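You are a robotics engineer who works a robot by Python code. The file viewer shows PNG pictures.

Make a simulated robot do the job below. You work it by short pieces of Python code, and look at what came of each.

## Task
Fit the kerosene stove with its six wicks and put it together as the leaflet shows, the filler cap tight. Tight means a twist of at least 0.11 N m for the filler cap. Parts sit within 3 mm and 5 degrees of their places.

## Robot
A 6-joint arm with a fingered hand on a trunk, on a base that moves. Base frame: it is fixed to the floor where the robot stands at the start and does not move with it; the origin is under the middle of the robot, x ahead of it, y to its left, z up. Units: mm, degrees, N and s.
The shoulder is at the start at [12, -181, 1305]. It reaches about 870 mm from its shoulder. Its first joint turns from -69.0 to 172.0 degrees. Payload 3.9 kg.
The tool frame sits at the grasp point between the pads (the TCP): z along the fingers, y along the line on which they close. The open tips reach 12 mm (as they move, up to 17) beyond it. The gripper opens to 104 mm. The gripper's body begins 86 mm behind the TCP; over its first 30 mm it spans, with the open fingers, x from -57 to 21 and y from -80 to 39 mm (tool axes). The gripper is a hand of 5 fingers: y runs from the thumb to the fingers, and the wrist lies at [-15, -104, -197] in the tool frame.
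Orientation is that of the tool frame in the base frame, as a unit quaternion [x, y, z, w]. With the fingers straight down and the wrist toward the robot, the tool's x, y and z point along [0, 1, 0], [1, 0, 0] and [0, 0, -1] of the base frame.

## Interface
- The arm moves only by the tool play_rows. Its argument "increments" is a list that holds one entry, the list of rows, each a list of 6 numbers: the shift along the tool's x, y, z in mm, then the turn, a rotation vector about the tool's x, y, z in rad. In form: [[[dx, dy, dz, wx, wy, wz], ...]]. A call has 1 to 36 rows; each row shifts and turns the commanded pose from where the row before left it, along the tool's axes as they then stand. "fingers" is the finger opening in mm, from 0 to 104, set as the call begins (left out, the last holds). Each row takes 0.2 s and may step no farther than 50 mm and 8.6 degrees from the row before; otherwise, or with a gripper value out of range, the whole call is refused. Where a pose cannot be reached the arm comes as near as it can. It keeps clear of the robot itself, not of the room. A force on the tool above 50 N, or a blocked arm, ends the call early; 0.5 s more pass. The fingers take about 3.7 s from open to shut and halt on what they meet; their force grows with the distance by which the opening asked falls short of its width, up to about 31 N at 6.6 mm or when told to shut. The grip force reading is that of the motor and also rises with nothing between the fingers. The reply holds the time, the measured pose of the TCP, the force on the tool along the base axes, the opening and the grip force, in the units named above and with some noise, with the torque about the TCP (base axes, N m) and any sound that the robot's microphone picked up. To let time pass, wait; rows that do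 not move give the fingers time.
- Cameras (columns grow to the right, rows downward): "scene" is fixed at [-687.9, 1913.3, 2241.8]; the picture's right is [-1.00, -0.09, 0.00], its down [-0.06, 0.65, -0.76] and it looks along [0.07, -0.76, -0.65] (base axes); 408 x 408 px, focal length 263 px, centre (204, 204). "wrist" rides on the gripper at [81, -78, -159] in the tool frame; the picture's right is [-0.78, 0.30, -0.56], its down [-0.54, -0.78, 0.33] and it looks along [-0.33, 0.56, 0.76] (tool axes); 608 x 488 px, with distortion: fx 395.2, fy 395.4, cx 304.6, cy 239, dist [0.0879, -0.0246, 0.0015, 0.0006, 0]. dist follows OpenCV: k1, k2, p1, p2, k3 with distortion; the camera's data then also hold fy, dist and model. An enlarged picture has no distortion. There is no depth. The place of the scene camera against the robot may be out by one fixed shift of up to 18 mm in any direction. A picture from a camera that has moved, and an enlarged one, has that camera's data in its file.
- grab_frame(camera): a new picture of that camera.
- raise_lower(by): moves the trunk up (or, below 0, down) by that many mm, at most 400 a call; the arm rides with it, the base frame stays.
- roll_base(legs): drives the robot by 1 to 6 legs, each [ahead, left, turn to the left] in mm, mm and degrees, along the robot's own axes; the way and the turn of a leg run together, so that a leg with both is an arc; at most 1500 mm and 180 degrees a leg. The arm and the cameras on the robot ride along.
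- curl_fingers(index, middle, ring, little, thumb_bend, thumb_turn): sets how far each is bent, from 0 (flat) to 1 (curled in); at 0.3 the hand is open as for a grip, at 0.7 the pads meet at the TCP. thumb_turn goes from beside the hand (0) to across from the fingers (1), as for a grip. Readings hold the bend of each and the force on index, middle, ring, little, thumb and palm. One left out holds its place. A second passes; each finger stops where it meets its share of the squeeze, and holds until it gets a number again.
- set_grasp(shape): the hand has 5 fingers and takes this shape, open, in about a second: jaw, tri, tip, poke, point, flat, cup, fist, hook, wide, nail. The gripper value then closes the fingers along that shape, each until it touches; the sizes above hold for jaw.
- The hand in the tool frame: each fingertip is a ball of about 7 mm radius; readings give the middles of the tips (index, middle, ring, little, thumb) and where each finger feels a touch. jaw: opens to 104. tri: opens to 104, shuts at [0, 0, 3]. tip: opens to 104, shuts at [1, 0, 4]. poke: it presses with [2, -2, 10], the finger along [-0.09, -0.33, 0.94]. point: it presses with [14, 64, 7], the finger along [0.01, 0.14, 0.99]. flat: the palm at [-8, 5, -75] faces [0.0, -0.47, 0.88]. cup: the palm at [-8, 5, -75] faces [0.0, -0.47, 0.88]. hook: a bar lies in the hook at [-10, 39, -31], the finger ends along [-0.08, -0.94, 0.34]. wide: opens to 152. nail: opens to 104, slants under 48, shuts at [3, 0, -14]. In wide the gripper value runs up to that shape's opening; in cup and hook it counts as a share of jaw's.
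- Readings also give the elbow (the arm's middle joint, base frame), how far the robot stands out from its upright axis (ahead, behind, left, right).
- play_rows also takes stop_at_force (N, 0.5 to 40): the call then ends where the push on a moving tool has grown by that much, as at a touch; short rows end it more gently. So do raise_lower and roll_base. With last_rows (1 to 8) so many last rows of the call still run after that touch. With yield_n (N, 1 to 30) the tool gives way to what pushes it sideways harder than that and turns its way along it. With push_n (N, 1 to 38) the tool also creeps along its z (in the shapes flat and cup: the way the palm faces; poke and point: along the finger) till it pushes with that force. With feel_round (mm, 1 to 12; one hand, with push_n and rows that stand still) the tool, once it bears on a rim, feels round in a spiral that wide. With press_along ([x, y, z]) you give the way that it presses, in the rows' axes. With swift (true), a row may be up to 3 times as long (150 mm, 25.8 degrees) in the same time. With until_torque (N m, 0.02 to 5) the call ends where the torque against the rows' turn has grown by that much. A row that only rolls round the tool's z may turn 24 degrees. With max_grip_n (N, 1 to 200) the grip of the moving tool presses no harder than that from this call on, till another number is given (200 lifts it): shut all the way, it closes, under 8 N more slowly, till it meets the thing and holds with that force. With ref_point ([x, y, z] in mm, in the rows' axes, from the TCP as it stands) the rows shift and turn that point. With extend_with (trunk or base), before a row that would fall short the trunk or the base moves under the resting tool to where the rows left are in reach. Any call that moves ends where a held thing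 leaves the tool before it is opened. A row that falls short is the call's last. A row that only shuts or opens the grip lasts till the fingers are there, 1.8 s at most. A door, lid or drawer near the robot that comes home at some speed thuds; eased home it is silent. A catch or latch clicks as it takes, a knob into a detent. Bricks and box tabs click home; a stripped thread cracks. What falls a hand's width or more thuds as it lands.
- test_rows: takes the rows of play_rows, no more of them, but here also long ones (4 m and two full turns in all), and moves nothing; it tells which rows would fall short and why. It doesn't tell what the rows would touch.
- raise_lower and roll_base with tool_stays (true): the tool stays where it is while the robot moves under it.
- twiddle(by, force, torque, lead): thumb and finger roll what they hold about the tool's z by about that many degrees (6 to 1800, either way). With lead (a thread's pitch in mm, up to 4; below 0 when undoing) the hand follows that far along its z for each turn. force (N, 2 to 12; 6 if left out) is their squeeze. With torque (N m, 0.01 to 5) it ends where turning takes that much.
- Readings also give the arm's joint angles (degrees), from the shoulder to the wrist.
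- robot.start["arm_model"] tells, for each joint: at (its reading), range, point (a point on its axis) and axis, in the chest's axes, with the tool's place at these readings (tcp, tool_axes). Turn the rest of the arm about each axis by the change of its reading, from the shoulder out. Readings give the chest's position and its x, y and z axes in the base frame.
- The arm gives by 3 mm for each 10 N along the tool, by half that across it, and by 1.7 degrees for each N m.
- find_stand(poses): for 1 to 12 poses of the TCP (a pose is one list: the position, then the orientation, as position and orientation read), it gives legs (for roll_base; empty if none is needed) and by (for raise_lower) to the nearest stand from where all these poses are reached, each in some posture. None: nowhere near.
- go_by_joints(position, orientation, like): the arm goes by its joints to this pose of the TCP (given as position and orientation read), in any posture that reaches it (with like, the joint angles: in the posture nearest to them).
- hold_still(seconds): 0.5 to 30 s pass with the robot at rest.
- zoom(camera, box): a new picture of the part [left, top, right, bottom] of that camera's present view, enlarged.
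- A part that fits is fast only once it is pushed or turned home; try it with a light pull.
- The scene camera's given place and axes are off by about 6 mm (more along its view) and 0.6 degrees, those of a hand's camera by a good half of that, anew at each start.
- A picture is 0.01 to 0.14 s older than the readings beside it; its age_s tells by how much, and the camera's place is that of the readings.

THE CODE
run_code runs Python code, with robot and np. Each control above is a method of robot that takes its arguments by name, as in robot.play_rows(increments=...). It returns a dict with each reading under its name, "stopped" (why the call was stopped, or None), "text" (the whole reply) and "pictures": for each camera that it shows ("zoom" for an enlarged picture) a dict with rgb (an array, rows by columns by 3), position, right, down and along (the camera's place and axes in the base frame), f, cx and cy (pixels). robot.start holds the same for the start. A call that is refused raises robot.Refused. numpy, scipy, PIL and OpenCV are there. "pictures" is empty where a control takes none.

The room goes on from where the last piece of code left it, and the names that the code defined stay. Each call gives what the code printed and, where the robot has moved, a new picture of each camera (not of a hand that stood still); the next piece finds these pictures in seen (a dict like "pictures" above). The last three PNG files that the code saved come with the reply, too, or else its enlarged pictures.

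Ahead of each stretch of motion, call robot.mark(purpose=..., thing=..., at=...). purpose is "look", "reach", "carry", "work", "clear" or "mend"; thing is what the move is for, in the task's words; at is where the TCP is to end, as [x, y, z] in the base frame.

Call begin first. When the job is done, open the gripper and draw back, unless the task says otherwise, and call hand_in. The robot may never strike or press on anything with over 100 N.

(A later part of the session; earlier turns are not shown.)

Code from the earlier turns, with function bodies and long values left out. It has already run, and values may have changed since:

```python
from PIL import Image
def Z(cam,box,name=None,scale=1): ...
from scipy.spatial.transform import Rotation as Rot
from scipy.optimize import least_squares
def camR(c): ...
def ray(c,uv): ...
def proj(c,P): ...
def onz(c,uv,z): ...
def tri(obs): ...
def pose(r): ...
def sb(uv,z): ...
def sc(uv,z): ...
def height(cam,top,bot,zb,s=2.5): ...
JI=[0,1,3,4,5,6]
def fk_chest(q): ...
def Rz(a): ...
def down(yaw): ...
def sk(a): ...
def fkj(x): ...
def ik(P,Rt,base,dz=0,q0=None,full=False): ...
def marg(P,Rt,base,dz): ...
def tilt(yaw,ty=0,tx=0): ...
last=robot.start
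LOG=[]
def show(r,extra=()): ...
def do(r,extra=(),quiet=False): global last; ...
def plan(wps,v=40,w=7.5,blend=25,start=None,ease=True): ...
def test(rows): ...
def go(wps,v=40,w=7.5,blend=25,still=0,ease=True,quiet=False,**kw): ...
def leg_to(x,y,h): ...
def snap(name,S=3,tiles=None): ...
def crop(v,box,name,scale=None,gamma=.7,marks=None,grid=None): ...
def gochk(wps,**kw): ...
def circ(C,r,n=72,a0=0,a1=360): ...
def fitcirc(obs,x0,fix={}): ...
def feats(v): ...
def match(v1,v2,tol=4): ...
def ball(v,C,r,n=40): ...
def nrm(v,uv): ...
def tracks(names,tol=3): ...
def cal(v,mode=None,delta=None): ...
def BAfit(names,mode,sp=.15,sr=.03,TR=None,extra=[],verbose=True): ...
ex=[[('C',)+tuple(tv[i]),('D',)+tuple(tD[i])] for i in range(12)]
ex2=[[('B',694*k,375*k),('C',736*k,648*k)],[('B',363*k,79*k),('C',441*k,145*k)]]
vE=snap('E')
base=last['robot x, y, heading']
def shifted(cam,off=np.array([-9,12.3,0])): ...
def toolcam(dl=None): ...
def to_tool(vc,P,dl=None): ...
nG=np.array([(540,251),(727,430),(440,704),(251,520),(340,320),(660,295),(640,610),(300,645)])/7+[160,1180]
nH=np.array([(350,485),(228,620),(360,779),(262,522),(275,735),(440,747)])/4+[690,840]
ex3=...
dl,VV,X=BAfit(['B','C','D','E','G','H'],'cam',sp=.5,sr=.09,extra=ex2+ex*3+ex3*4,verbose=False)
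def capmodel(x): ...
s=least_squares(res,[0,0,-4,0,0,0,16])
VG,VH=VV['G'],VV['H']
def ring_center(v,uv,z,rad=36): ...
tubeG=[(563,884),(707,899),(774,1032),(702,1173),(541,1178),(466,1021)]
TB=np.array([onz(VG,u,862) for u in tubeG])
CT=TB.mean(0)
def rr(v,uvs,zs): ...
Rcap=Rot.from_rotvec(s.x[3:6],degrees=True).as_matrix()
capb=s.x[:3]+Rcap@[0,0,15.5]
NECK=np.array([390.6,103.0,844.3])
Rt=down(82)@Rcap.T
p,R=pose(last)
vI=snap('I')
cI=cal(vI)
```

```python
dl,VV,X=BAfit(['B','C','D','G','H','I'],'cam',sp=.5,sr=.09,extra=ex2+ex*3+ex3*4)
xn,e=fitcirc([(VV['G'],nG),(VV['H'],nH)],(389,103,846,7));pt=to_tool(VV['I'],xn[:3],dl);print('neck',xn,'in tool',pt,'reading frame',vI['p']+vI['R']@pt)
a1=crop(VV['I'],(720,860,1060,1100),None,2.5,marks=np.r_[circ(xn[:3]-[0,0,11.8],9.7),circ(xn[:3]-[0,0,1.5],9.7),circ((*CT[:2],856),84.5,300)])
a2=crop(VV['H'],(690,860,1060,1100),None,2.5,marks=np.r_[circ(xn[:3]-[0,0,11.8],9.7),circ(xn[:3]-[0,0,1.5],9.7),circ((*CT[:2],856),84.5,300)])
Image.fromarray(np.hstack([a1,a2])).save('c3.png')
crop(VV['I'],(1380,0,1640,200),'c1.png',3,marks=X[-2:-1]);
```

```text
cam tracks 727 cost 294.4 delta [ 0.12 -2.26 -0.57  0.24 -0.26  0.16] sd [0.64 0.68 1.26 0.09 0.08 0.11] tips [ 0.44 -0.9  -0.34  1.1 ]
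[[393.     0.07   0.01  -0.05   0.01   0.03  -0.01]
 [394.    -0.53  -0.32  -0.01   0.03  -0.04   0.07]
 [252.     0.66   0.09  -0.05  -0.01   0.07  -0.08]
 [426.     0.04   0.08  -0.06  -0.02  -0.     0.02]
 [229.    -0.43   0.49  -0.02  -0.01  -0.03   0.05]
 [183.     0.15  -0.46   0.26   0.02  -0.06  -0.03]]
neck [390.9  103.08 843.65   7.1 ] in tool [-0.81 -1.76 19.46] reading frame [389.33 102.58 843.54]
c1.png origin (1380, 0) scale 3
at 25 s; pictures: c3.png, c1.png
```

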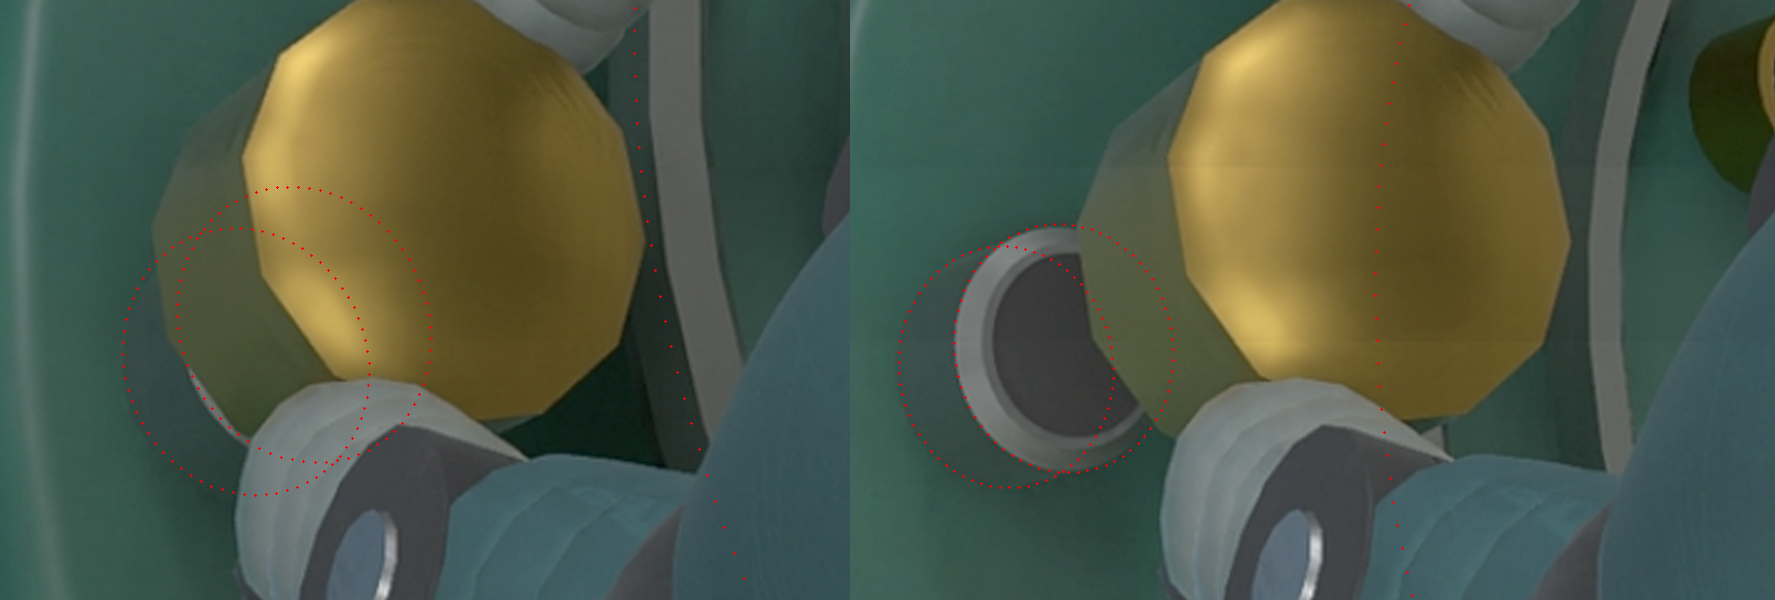

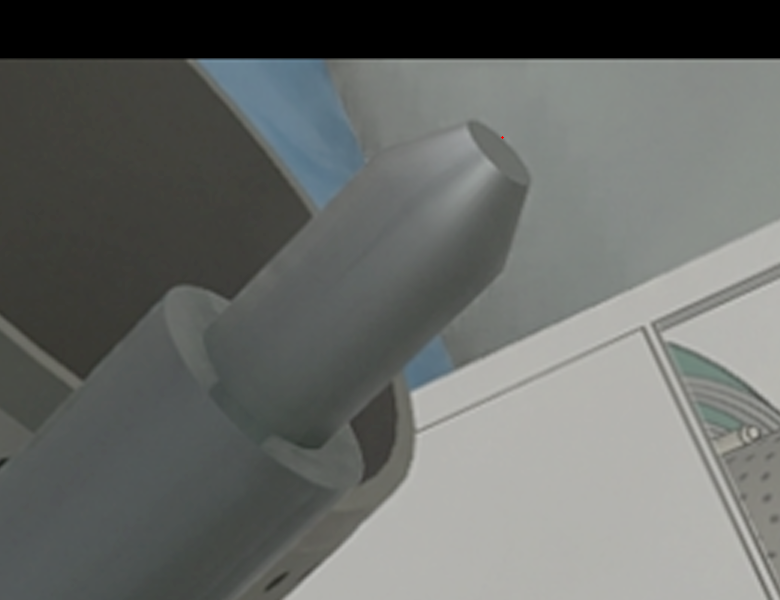

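```python
DELTA=np.array([.08,-2.4,-1.05,.215,-.25,.155])
p,R=pose(last)
go([(p+[.2,-2,-1.5],None),(p+[.2,-2,-17],None)],v=2,blend=1,stop_at_force=3)
p,R=pose(last);print('cap bottom',p+R@capb,'axis',R@Rcap[:,2])
vJ=snap('J',tiles=[(1,1),(1,2)]);cJ=cal(vJ)
crop(cJ,(690,800,1100,1150),'c1.png',marks=np.r_[circ((389.3,102.6,831.7),9.7),capmodel(s.x)@R.T+p])
Z('scene',[85,175,110,200],'c2.png',2);
```

```text
t 27.6 p [392.2 101.5 851.2] ypr [81.33 -2.42  7.54] F [-2.4, 1.0, 0.1] T [0.01, 0.0, 0.0] gap 23.7 grip 9.7 ff [9.8, 0.0, 0.0, 0.0, 9.3, 0.0] stop stopped in row 10: the force on the tool changed by as much as was asked; the commanded pose now lies on the row's line, as far along as the tool got
    {'touch': [[0.1, 15.2, 4.0], None, None, None, [-1.0, -13.6, 2.9]], "joints allow a turn about the tool's z of": [180.0, -10.0], 'stopped in row 10': "the force on the tool changed by as much as was asked; the commanded pose now lies on the row's line, as far along as the tool got"}
cap bottom [390.12 102.82 836.93] axis [ 0. -0. -1.]
c1.png origin (690, 800) scale 2.683
at 28 s; pictures: scene, wrist, c1.png, c2.png
```

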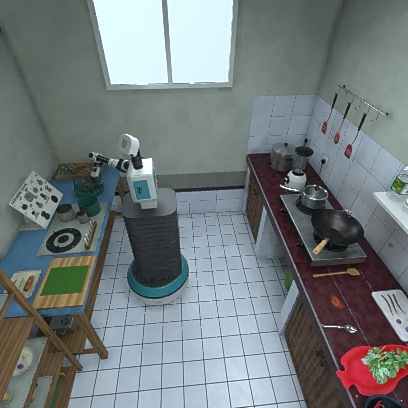

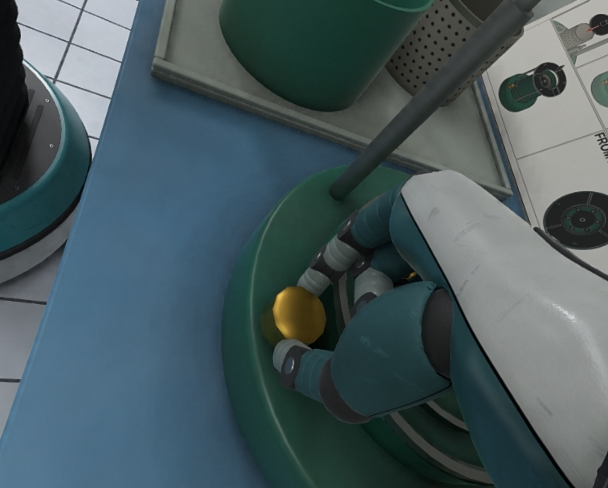

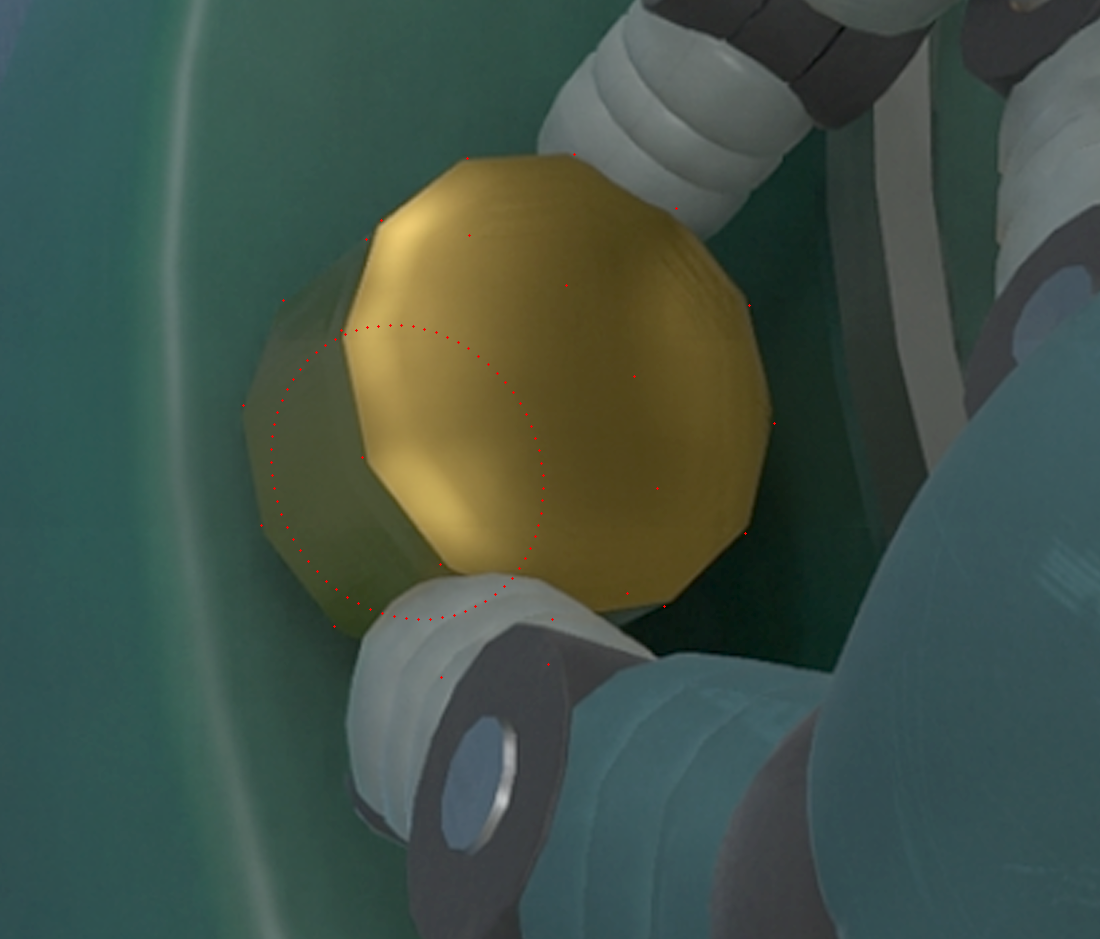

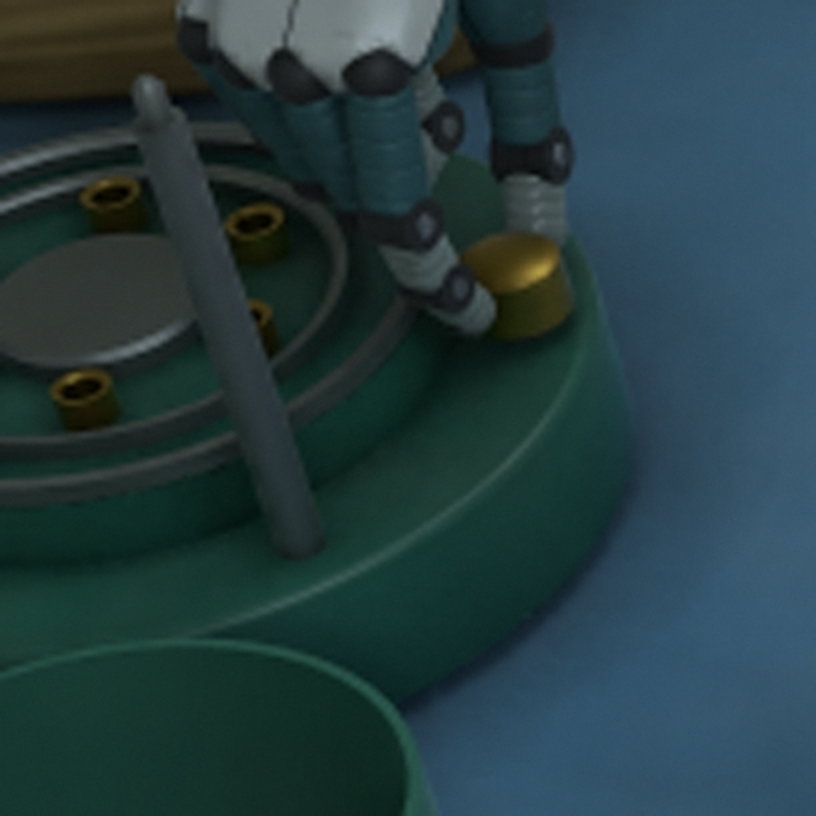

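```python
robot.mark(purpose='work',thing='filler cap',at=[389.3,102.8,849])
p,R=pose(last)
rows=[[0.]*6]*2+plan([((389.3,102.8,849.5),down(88))],v=3,w=4)
print(test(rows))
do(robot.play_rows(increments=[rows],fingers=33),['fingertips','joint angles'])
vK=snap('K');cK=cal(vK);p,R=pose(last)
crop(cK,(690,800,1100,1150),'c1.png',marks=np.r_[circ((389.3,102.8,837),14.6),circ((389.3,102.8,852.5),14.6)])
Z('scene',[85,175,110,200],'c2.png',2);
```

```text
every row is in reach
fingertips at the last pose, as now bent (base frame): [[391.0, 121.0, 845.0], [399.0, 100.0, 908.0], [415.0, 97.0, 915.0], [427.0, 95.0, 921.0], [390.0, 84.0, 846.0]]
t 30.1 p [390.4 102.8 847.5] ypr [87.82 -0.35 -0.22] F [0.6, -0.3, 0.0] T [-0.04, 0.01, 0.0] gap 30.8 grip 0.1 ff [0.0, 0.0, 0.0, 0.1, 0.0, 0.0] stop None
    fingertips [[-0.4, 23.8, 3.8], [-8.6, -4.0, -46.4], [-25.3, -7.3, -54.9], [-36.5, -8.5, -62.2], [-1.1, -23.4, 3.0]]
    joint angles [33.1, 48.9, 0.0, 62.6, 79.4, -102.2, -88.3]
    {"joints allow a turn about the tool's z of": [190.0, -10.0]}
c1.png origin (690, 800) scale 2.683
at 30 s; pictures: scene, wrist, c1.png, c2.png
```

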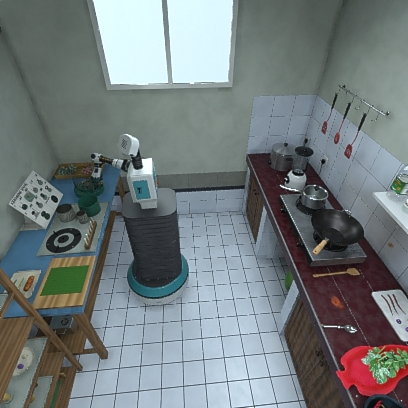

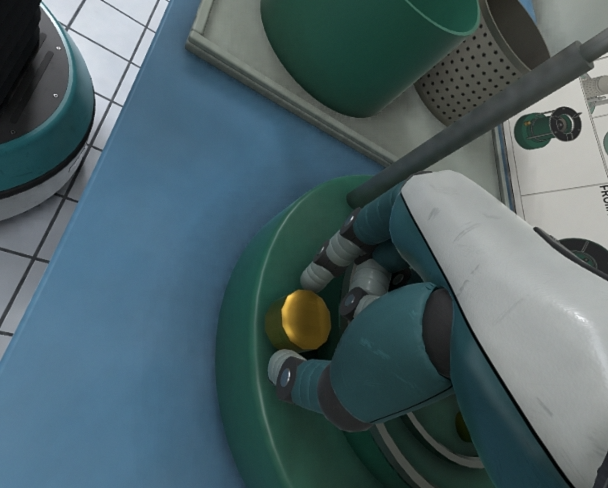

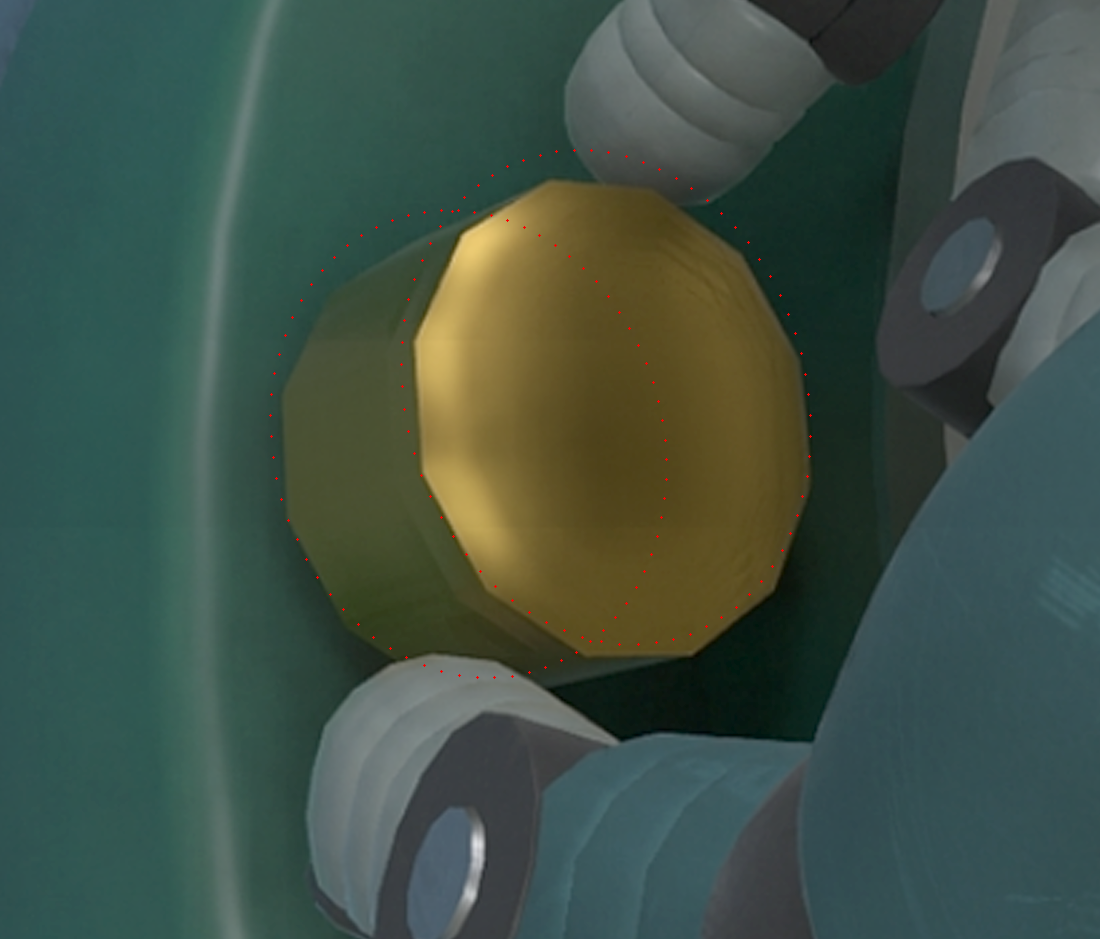

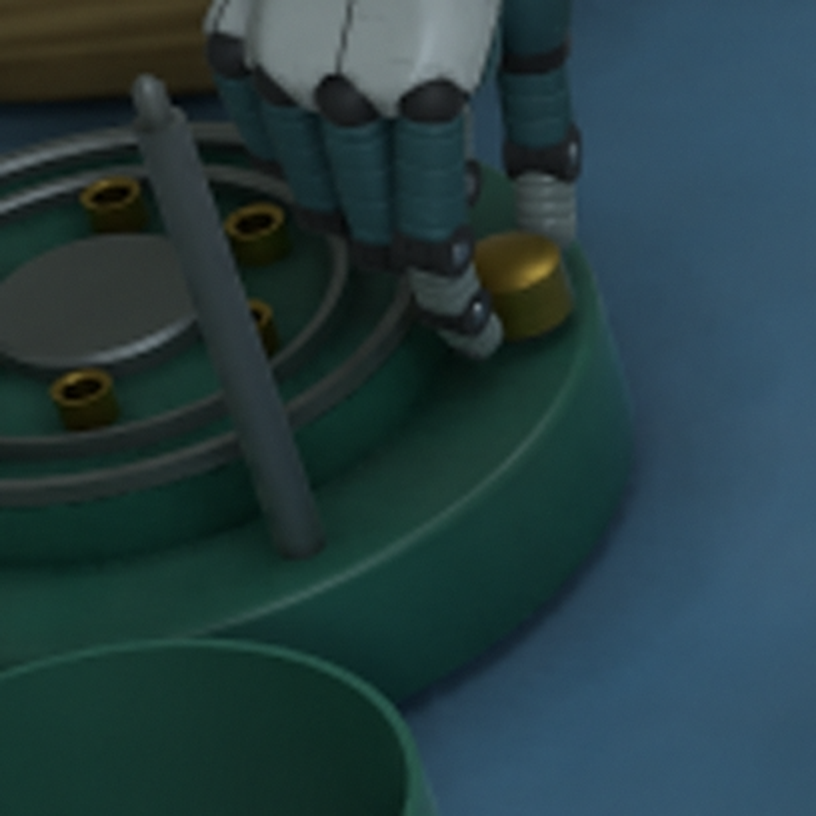

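```python
r=do(robot.twiddle(by=540,force=10,torque=0.08,lead=1.0),['fingertips']);print(r['text'])
vL=snap('L',tiles=[(1,1),(1,2)]);cL=cal(vL);p,R=pose(last)
crop(cL,(690,800,1100,1150),'c1.png',marks=np.r_[circ((389.3,102.8,837),14.6),circ((389.3,102.8,852.5),14.6)])
Z('scene',[85,175,110,200],'c2.png',2);
```

```text
t 56.7 p [389.  102.3 848.4] ypr [87.82 -0.35 -0.11] F [0.9, -0.1, 1.3] T [-0.01, 0.01, -0.01] gap 30.2 grip 0.1 ff [0.0, 0.0, 0.0, 0.0, 0.0, 0.0] stop None
    fingertips [[4.5, 22.4, 4.8], [-8.3, -2.4, -50.5], [-25.1, -5.7, -58.4], [-37.3, -6.8, -64.9], [-4.6, -24.7, 3.2]]
    {'mean force': [0.74, -0.38, -0.08], 'fingers rolled': 537.0, 'strokes': 12}
t: 56.7
position: [389.0, 102.3, 848.4]
orientation: [0.019, 1.0, 0.003, 0.001]
force: [0.9, -0.1, 1.3]
mean force: [0.74, -0.38, -0.08]
torque: [-0.01, 0.01, -0.01]
finger_gap: 30.2
grasp_force: 0.1
shape: tip
bend: [0.58, 0.95, 0.97, 0.98, 0.59, 1.0]
finger forces: [0.0, 0.0, 0.0, 0.0, 0.0, 0.0]
fingertips: [[4.5, 22.4, 4.8], [-8.3, -2.4, -50.5], [-25.1, -5.7, -58.4], [-37.3, -6.8, -64.9], [-4.6, -24.7, 3.2]]
joint angles: [33.1, 48.8, 0.0, 62.4, 79.2, -102.2, -88.5]
elbow: [102.6, 111.4, 1050.6]
trunk travel left (down, up): [-328.0, 129.0]
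robot x, y, heading: [-145.7, 496.6, 12.3]
stands out: [503.0, 298.0, 294.0, 662.0]
chest position: [-160.7, 490.8, 1224.0]
chest axes: [[0.9757, 0.2143, -0.0463], [-0.2144, 0.9767, 0.0041], [0.0461, 0.0059, 0.9989]]
fingers rolled: 537.0
strokes: 12
c1.png origin (690, 800) scale 2.683
at 57 s; pictures: scene, wrist, c1.png, c2.png
```

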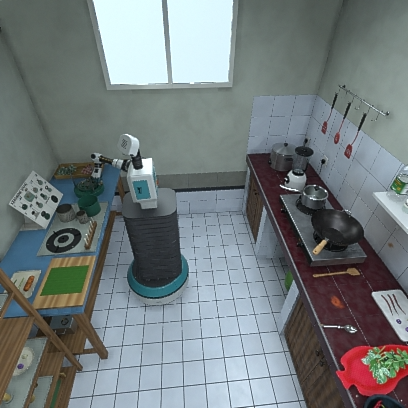

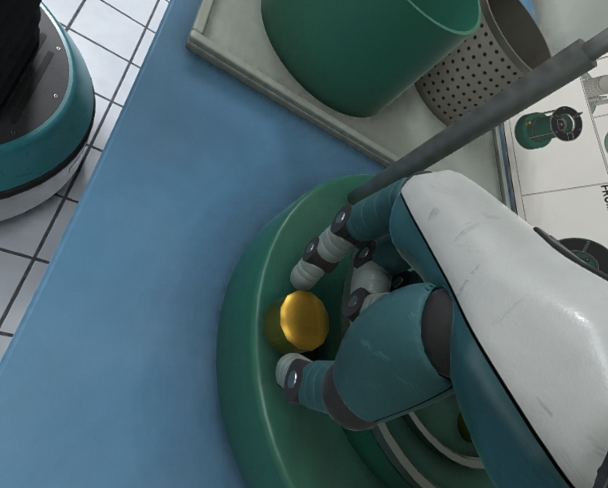

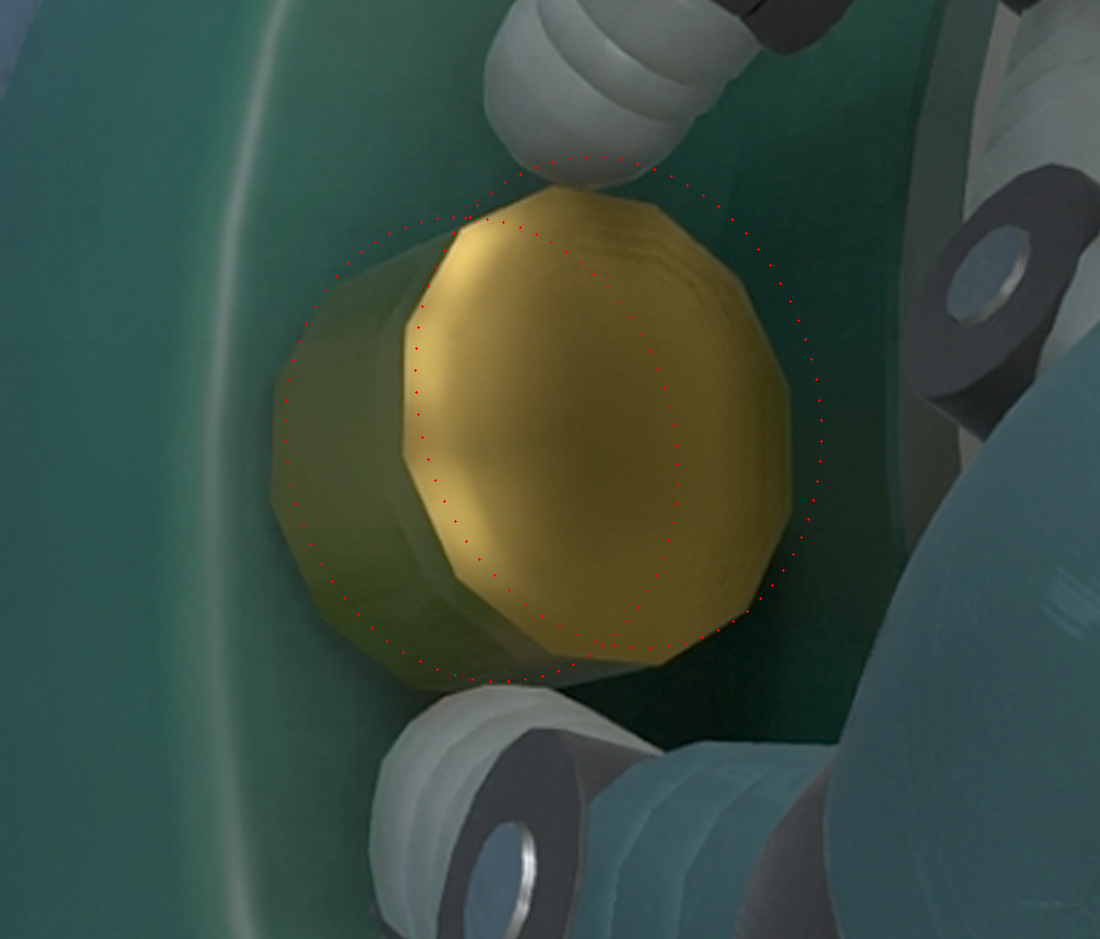

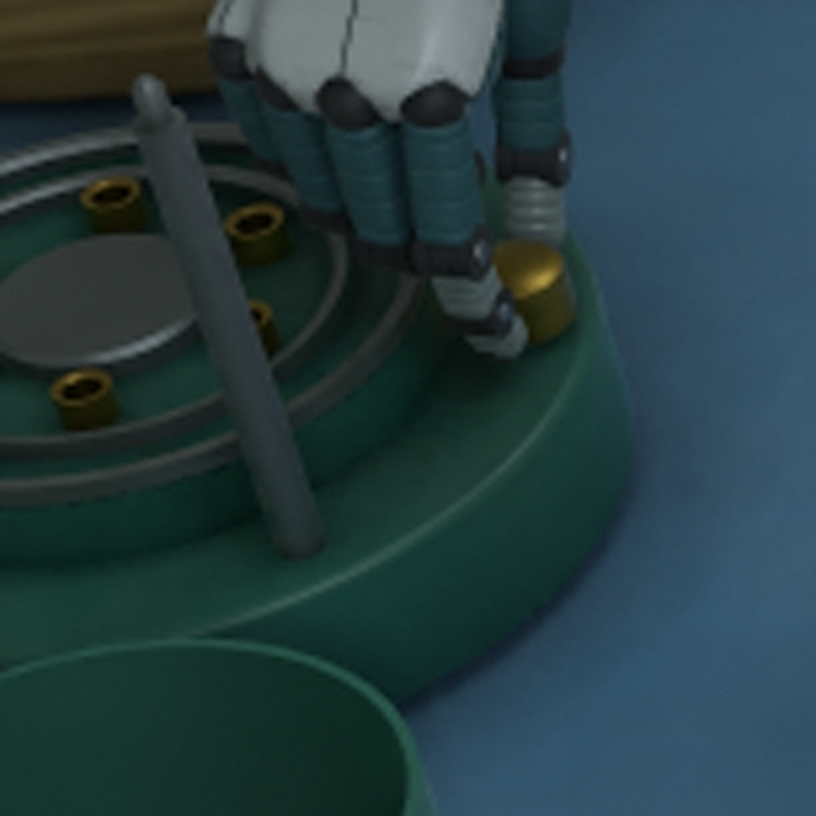

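```python
r=do(robot.twiddle(by=540,force=12,torque=0.15,lead=1.5),['fingertips']);print(r['text'][-400:])
vL=snap('L',tiles=[(1,1),(1,2)]);cL=cal(vL);p,R=pose(last)
crop(cL,(690,800,1100,1150),'c1.png',marks=np.r_[circ((389.3,102.8,837),14.6),circ((389.3,102.8,852.5),14.6)])
Z('scene',[85,175,110,200],'c2.png',2);
```

```text
t 88.0 p [384.4 102.3 847. ] ypr [86.1   0.01  0.34] F [-3.8, -1.0, 1.0] T [0.03, -0.01, 0.03] gap 0.4 grip 5.4 ff [0.0, 0.1, 0.0, 0.1, 2.9, 0.1] stop the grip shut on nothing
    fingertips [[1.9, 3.0, 4.0], [-8.4, -3.3, -46.7], [-24.5, -7.3, -56.7], [-35.5, -7.8, -61.8], [0.2, -9.7, 3.7]]
    {'mean force': [-2.67, 0.0, 0.24], 'touch': [None, None, None, None, [-2.5, -4.9, 3.9]], 'fingers rolled': 376.0, 'strokes': 9}
30.3, 50.0, 0.0, 65.4, 81.1, -100.4, -85.5]
elbow: [90.2, 106.2, 1048.6]
trunk travel left (down, up): [-328.0, 129.0]
robot x, y, heading: [-145.7, 496.6, 12.3]
stands out: [497.0, 299.0, 294.0, 659.0]
chest position: [-161.6, 490.8, 1224.6]
chest axes: [[0.9757, 0.2143, -0.0454], [-0.2143, 0.9768, 0.004], [0.0452, 0.0058, 0.999]]
fingers rolled: 376.0
strokes: 9
stopped: the grip shut on nothing
c1.png origin (690, 800) scale 2.683
at 88 s; pictures: scene, wrist, c1.png, c2.png
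```

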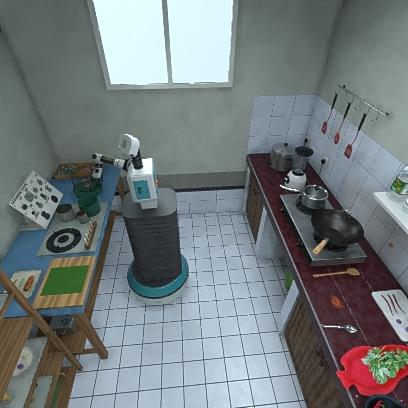

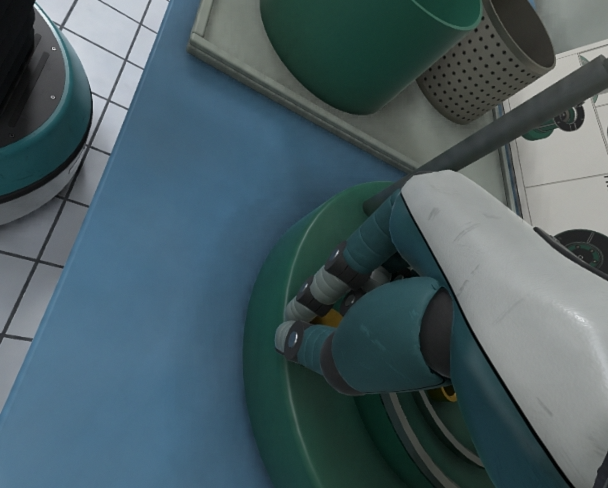

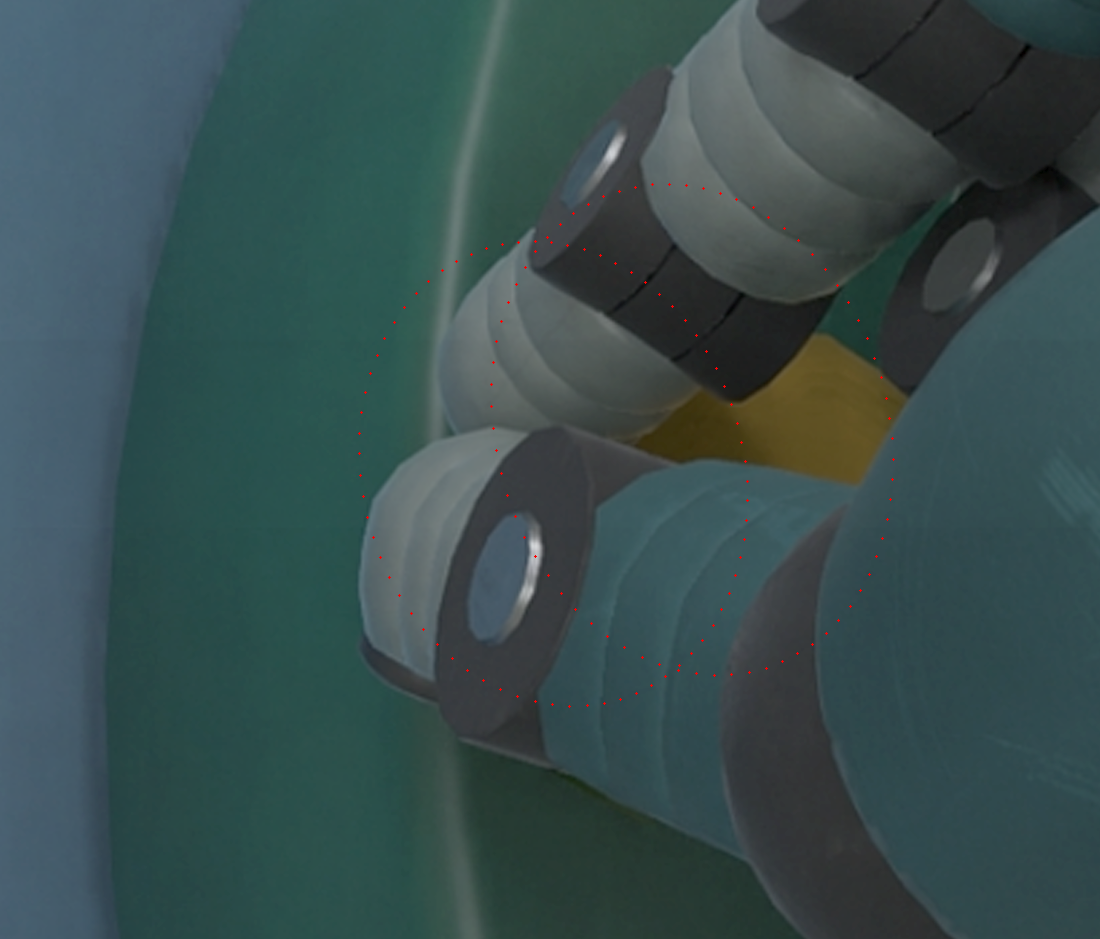

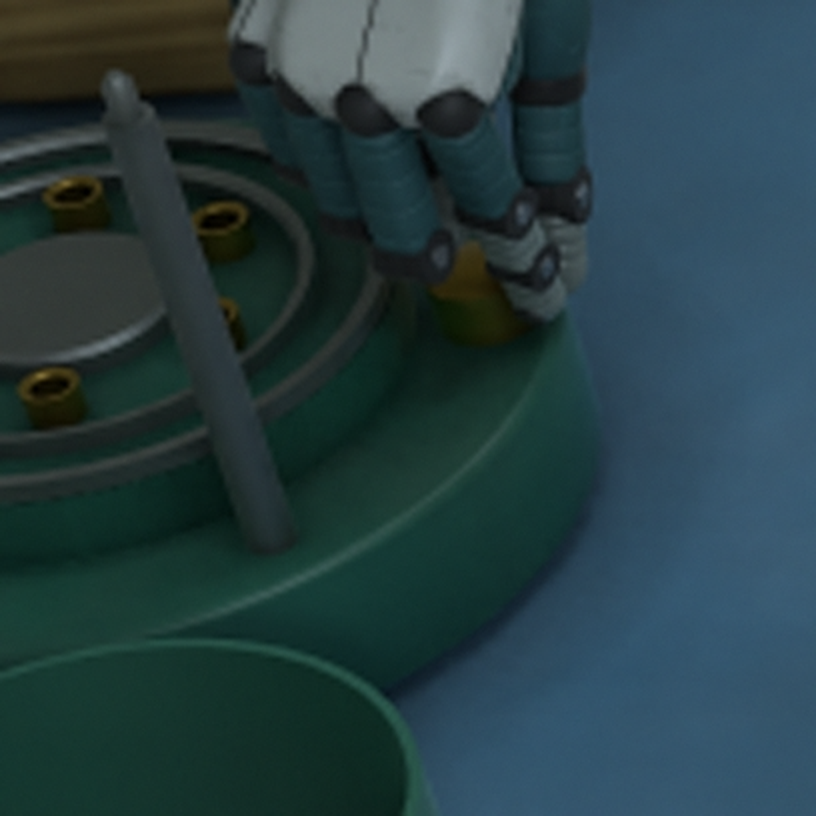

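```python
robot.mark(purpose='mend',thing='filler cap',at=[399,102,848])
rows=[[0.]*6]*1+plan([((398.5,102,848),down(92))],v=5,w=4)
do(robot.play_rows(increments=[[[0.]*6]*5+rows],fingers=38),['fingertips','joint angles'])
vM=snap('M');cM=cal(vM);p,R=pose(last)
crop(cM,(760,830,1030,1080),'c1.png',4)
Z('scene',[82,175,107,200],'c2.png',2);
```

```text
t 91.3 p [398.6 105.6 847. ] ypr [92.06 -0.12  0.23] F [0.8, 0.9, -0.1] T [-0.02, 0.02, -0.01] gap 37.1 grip 0.0 ff [0.1, 0.0, 0.1, 0.0, 0.0, 0.1] stop None
    fingertips [[0.4, 27.3, 4.0], [-9.1, -4.5, -47.1], [-25.1, -7.0, -55.5], [-35.5, -7.8, -61.8], [0.0, -27.6, 2.8]]
    joint angles [40.3, 45.1, 0.0, 54.6, 72.1, -106.7, -95.3]
    {"joints allow a turn about the tool's z of": [200.0, -20.0]}
c1.png origin (760, 830) scale 4
at 91 s; pictures: scene, wrist, c1.png, c2.png
```

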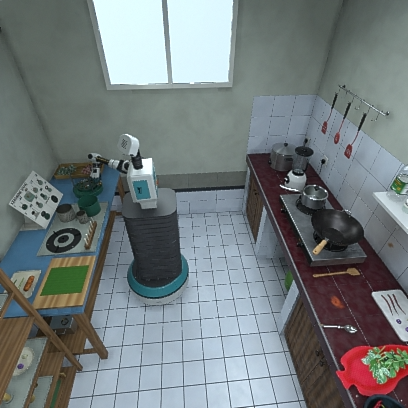

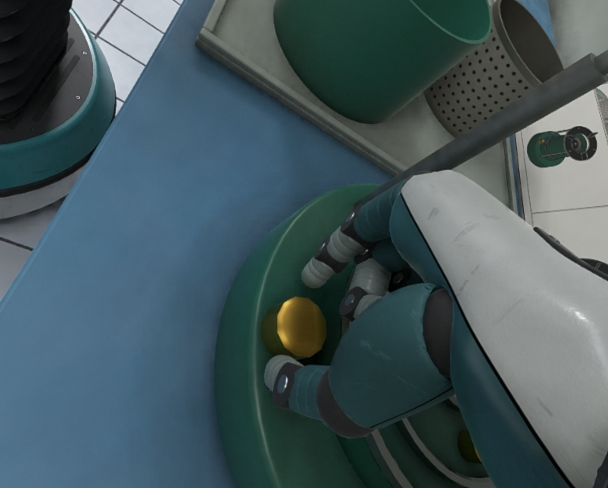

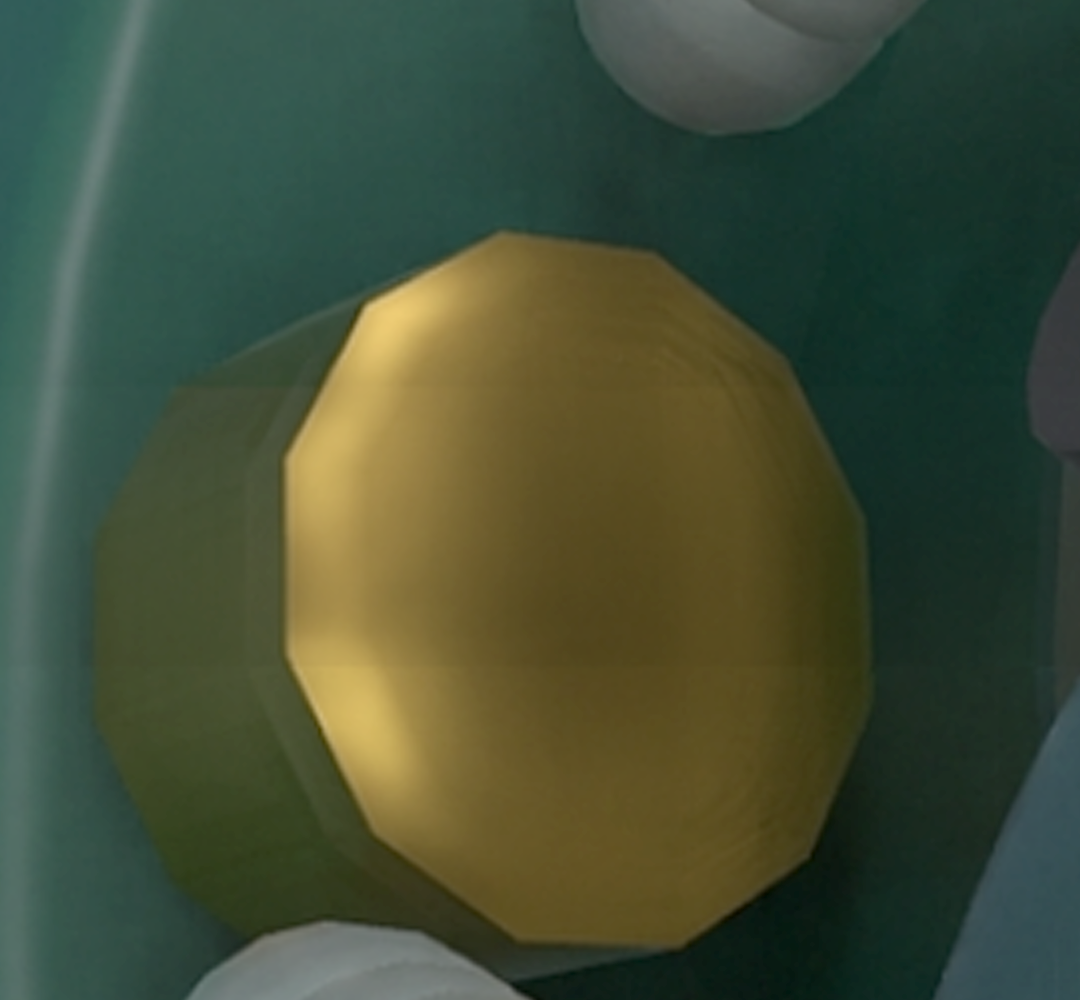

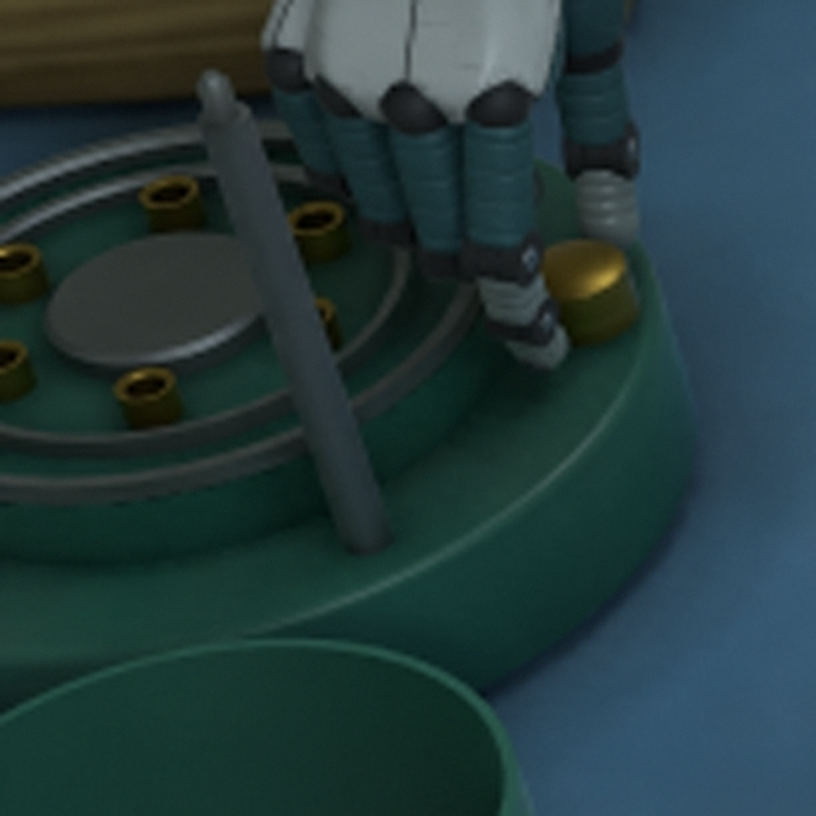

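```python
topM=np.array([(503,231),(655,252),(783,358),(864,521),(872,702),(810,858),(682,948),(520,940),(374,833),(287,655),(285,458),(366,303)])/4+[760,830]
def fitcap(topM):
    s_=least_squares(lambda x:(proj(toolcam(),capmodel(np.r_[x,15.5])[:12])-topM).ravel(),[0,0,-2,0,0,0]);return s_.x,np.abs(s_.fun).max()
xc,e=fitcap(topM);print(xc,e,p+R@xc[:3])
topK=np.array([(551,180),(652,188),(741,253),(800,360),(811,483),(774,590),(692,655),(585,657),(485,590),(422,471),(414,342),(460,234)])/2.683+[690,800]
xk,e=fitcap(topK);print(xk,e,vK['p']+vK['R']@xk[:3])
topE=np.array([(463,296),(540,296),(611,340),(659,417),(673,510),(652,592),(594,646),(513,654),(434,610),(381,526),(370,428),(401,344)])/2+[650,720]
xk,e=fitcap(topE);print(xk,e,vE['p']+vE['R']@xk[:3])
for r in LOG: print(r['t'],r['position'],r.get('sound'))
```

```text
[-1.46 -3.08  0.23  0.75  0.14  7.11] 0.5594849948175806 [400.17 102.58 846.75]
[-0.97 -0.02 -2.77  0.34  0.24  3.82] 0.7978725697072377 [391.35 102.72 850.28]
[ 0.66 -1.09 -3.52  1.11 -0.47 -0.11] 0.9454553231826139 [513.72 381.28 804.12]
2.1 [389.0, -250.2, 1058.8] None
5.7 [289.9, 336.2, 1056.0] None
6.6 [289.9, 337.9, 1057.6] None
8.8 [499.2, 356.0, 947.8] None
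10.8 [518.8, 372.3, 829.2] None
11.4 [518.8, 372.4, 829.1] None
11.9 [518.9, 372.5, 829.2] None
12.4 [518.8, 372.5, 829.1] None
13.9 [515.0, 381.3, 800.6] None
15.4 [513.3, 379.3, 800.0] None
18.8 [470.4, 128.2, 1035.2] None
21.2 [387.9, 101.4, 895.0] None
23.1 [386.4, 99.8, 897.5] None
25.2 [391.2, 103.2, 863.0] None
27.6 [392.2, 101.5, 851.2] None
30.1 [390.4, 102.8, 847.5] None
56.7 [389.0, 102.3, 848.4] None
88.0 [384.4, 102.3, 847.0] None
91.3 [398.6, 105.6, 847.0] None
at 91 s; pictures: none, as the robot has not moved
```

```python
robot.mark(purpose='work',thing='filler cap',at=[400.2,102.6,846])
do(robot.play_rows(increments=[[[-.4,-.8,.2,0,0,np.radians(2)]]*3],fingers=31),['fingertips','joint angles'])
def capnow():
    v=snap('tmp',tiles=[(1,1),(1,2)]);p,R=pose(last)
    crop(cal(v),(760,830,1030,1080),'c1.png',4,marks=capmodel(np.r_[xc,15.5])[:12]@vM['R'].T+vM['p']);return v
capnow();
```

```text
t 92.2 p [400.5 102.1 847.1] ypr [86.1  -0.23  0.12] F [0.0, 0.2, 0.4] T [-0.02, 0.02, 0.03] gap 30.1 grip 0.0 ff [0.0, 0.1, 0.0, 0.0, 0.0, 0.0] stop None
    fingertips [[0.9, 23.1, 3.3], [-9.1, -4.5, -47.1], [-25.1, -7.1, -54.7], [-35.8, -7.8, -60.7], [-0.8, -22.5, 2.7]]
    joint angles [36.9, 47.1, 0.0, 58.0, 75.7, -102.4, -89.3]
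    {"joints allow a turn about the tool's z of": [200.0, -20.0]}
c1.png origin (760, 830) scale 4
at 92 s; pictures: scene, wrist, c1.png
```

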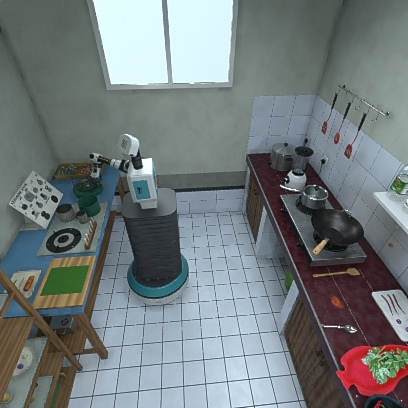

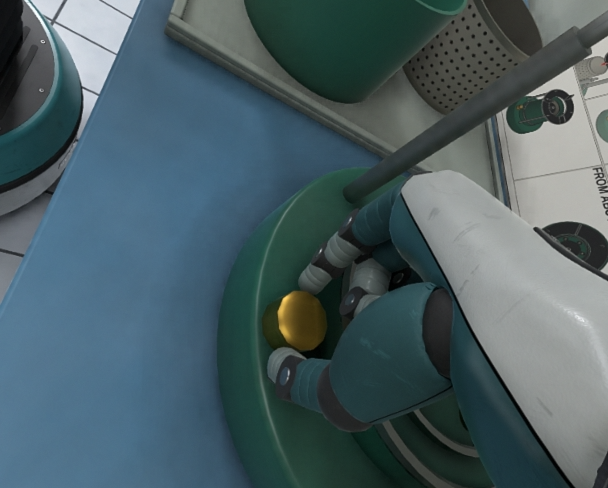

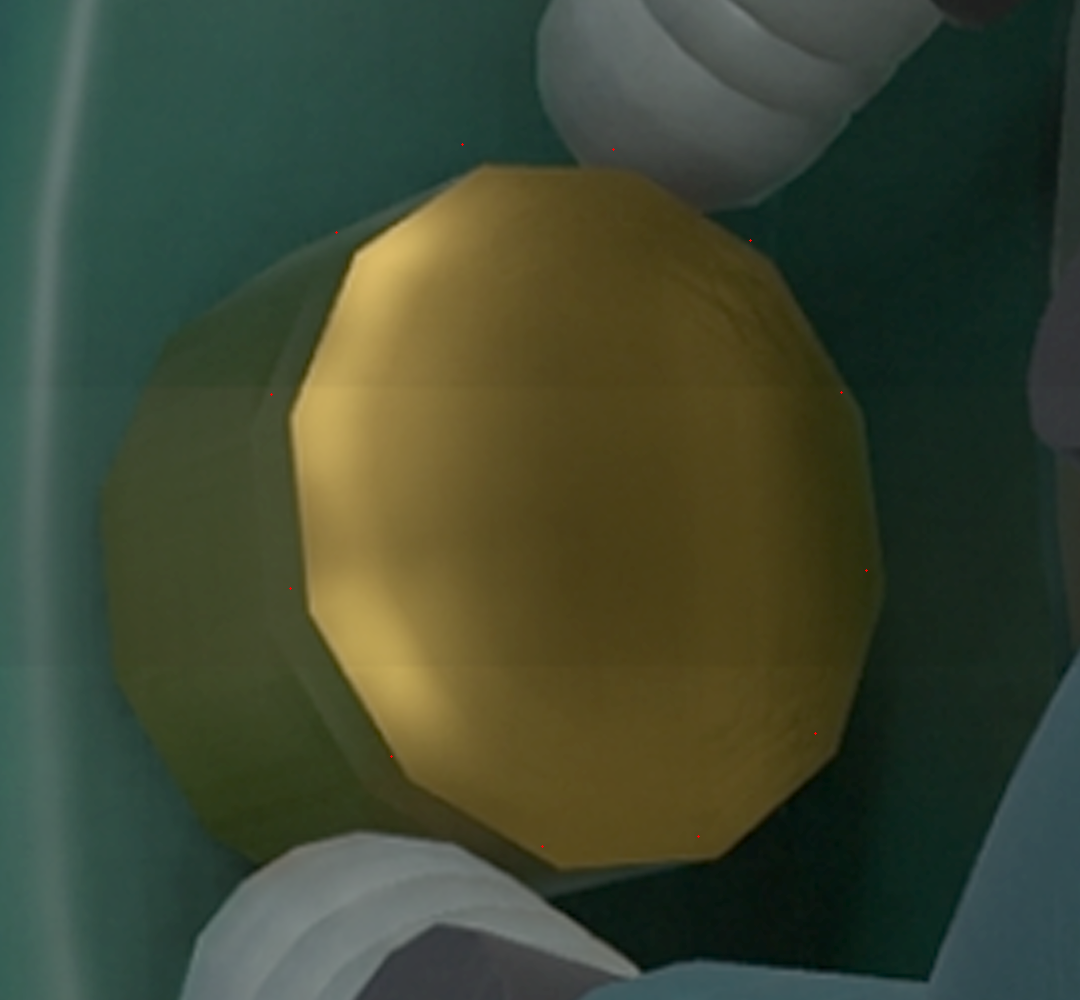

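```python
do(robot.play_rows(increments=[[[-.7,-.3,1.6,0,0,0]]+[[0]*6]*3],fingers=0,max_grip_n=12),['fingertips','joint angles'])
capnow();
```

```text
t 94.1 p [401.1 101.3 845.1] ypr [86.1  -0.23  0.12] F [0.8, 0.1, 0.5] T [0.02, 0.01, -0.05] gap 24.1 grip 11.7 ff [10.9, 0.0, 0.0, 0.0, 10.5, 0.0] stop None
    fingertips [[1.1, 18.2, 2.9], [-8.0, -3.6, -58.3], [-26.1, -6.1, -65.5], [-37.0, -6.0, -70.0], [0.1, -20.0, 3.1]]
    joint angles [37.1, 46.9, 0.0, 57.5, 75.5, -102.3, -89.7]
    {'mean force': [-0.04, 0.16, 0.08], 'touch': [[1.5, 13.7, 3.2], None, None, None, [-0.5, -14.2, 3.3]], "joints allow a turn about the tool's z of": [200.0, -20.0]}
c1.png origin (760, 830) scale 4
at 94 s; pictures: scene, wrist, c1.png
```

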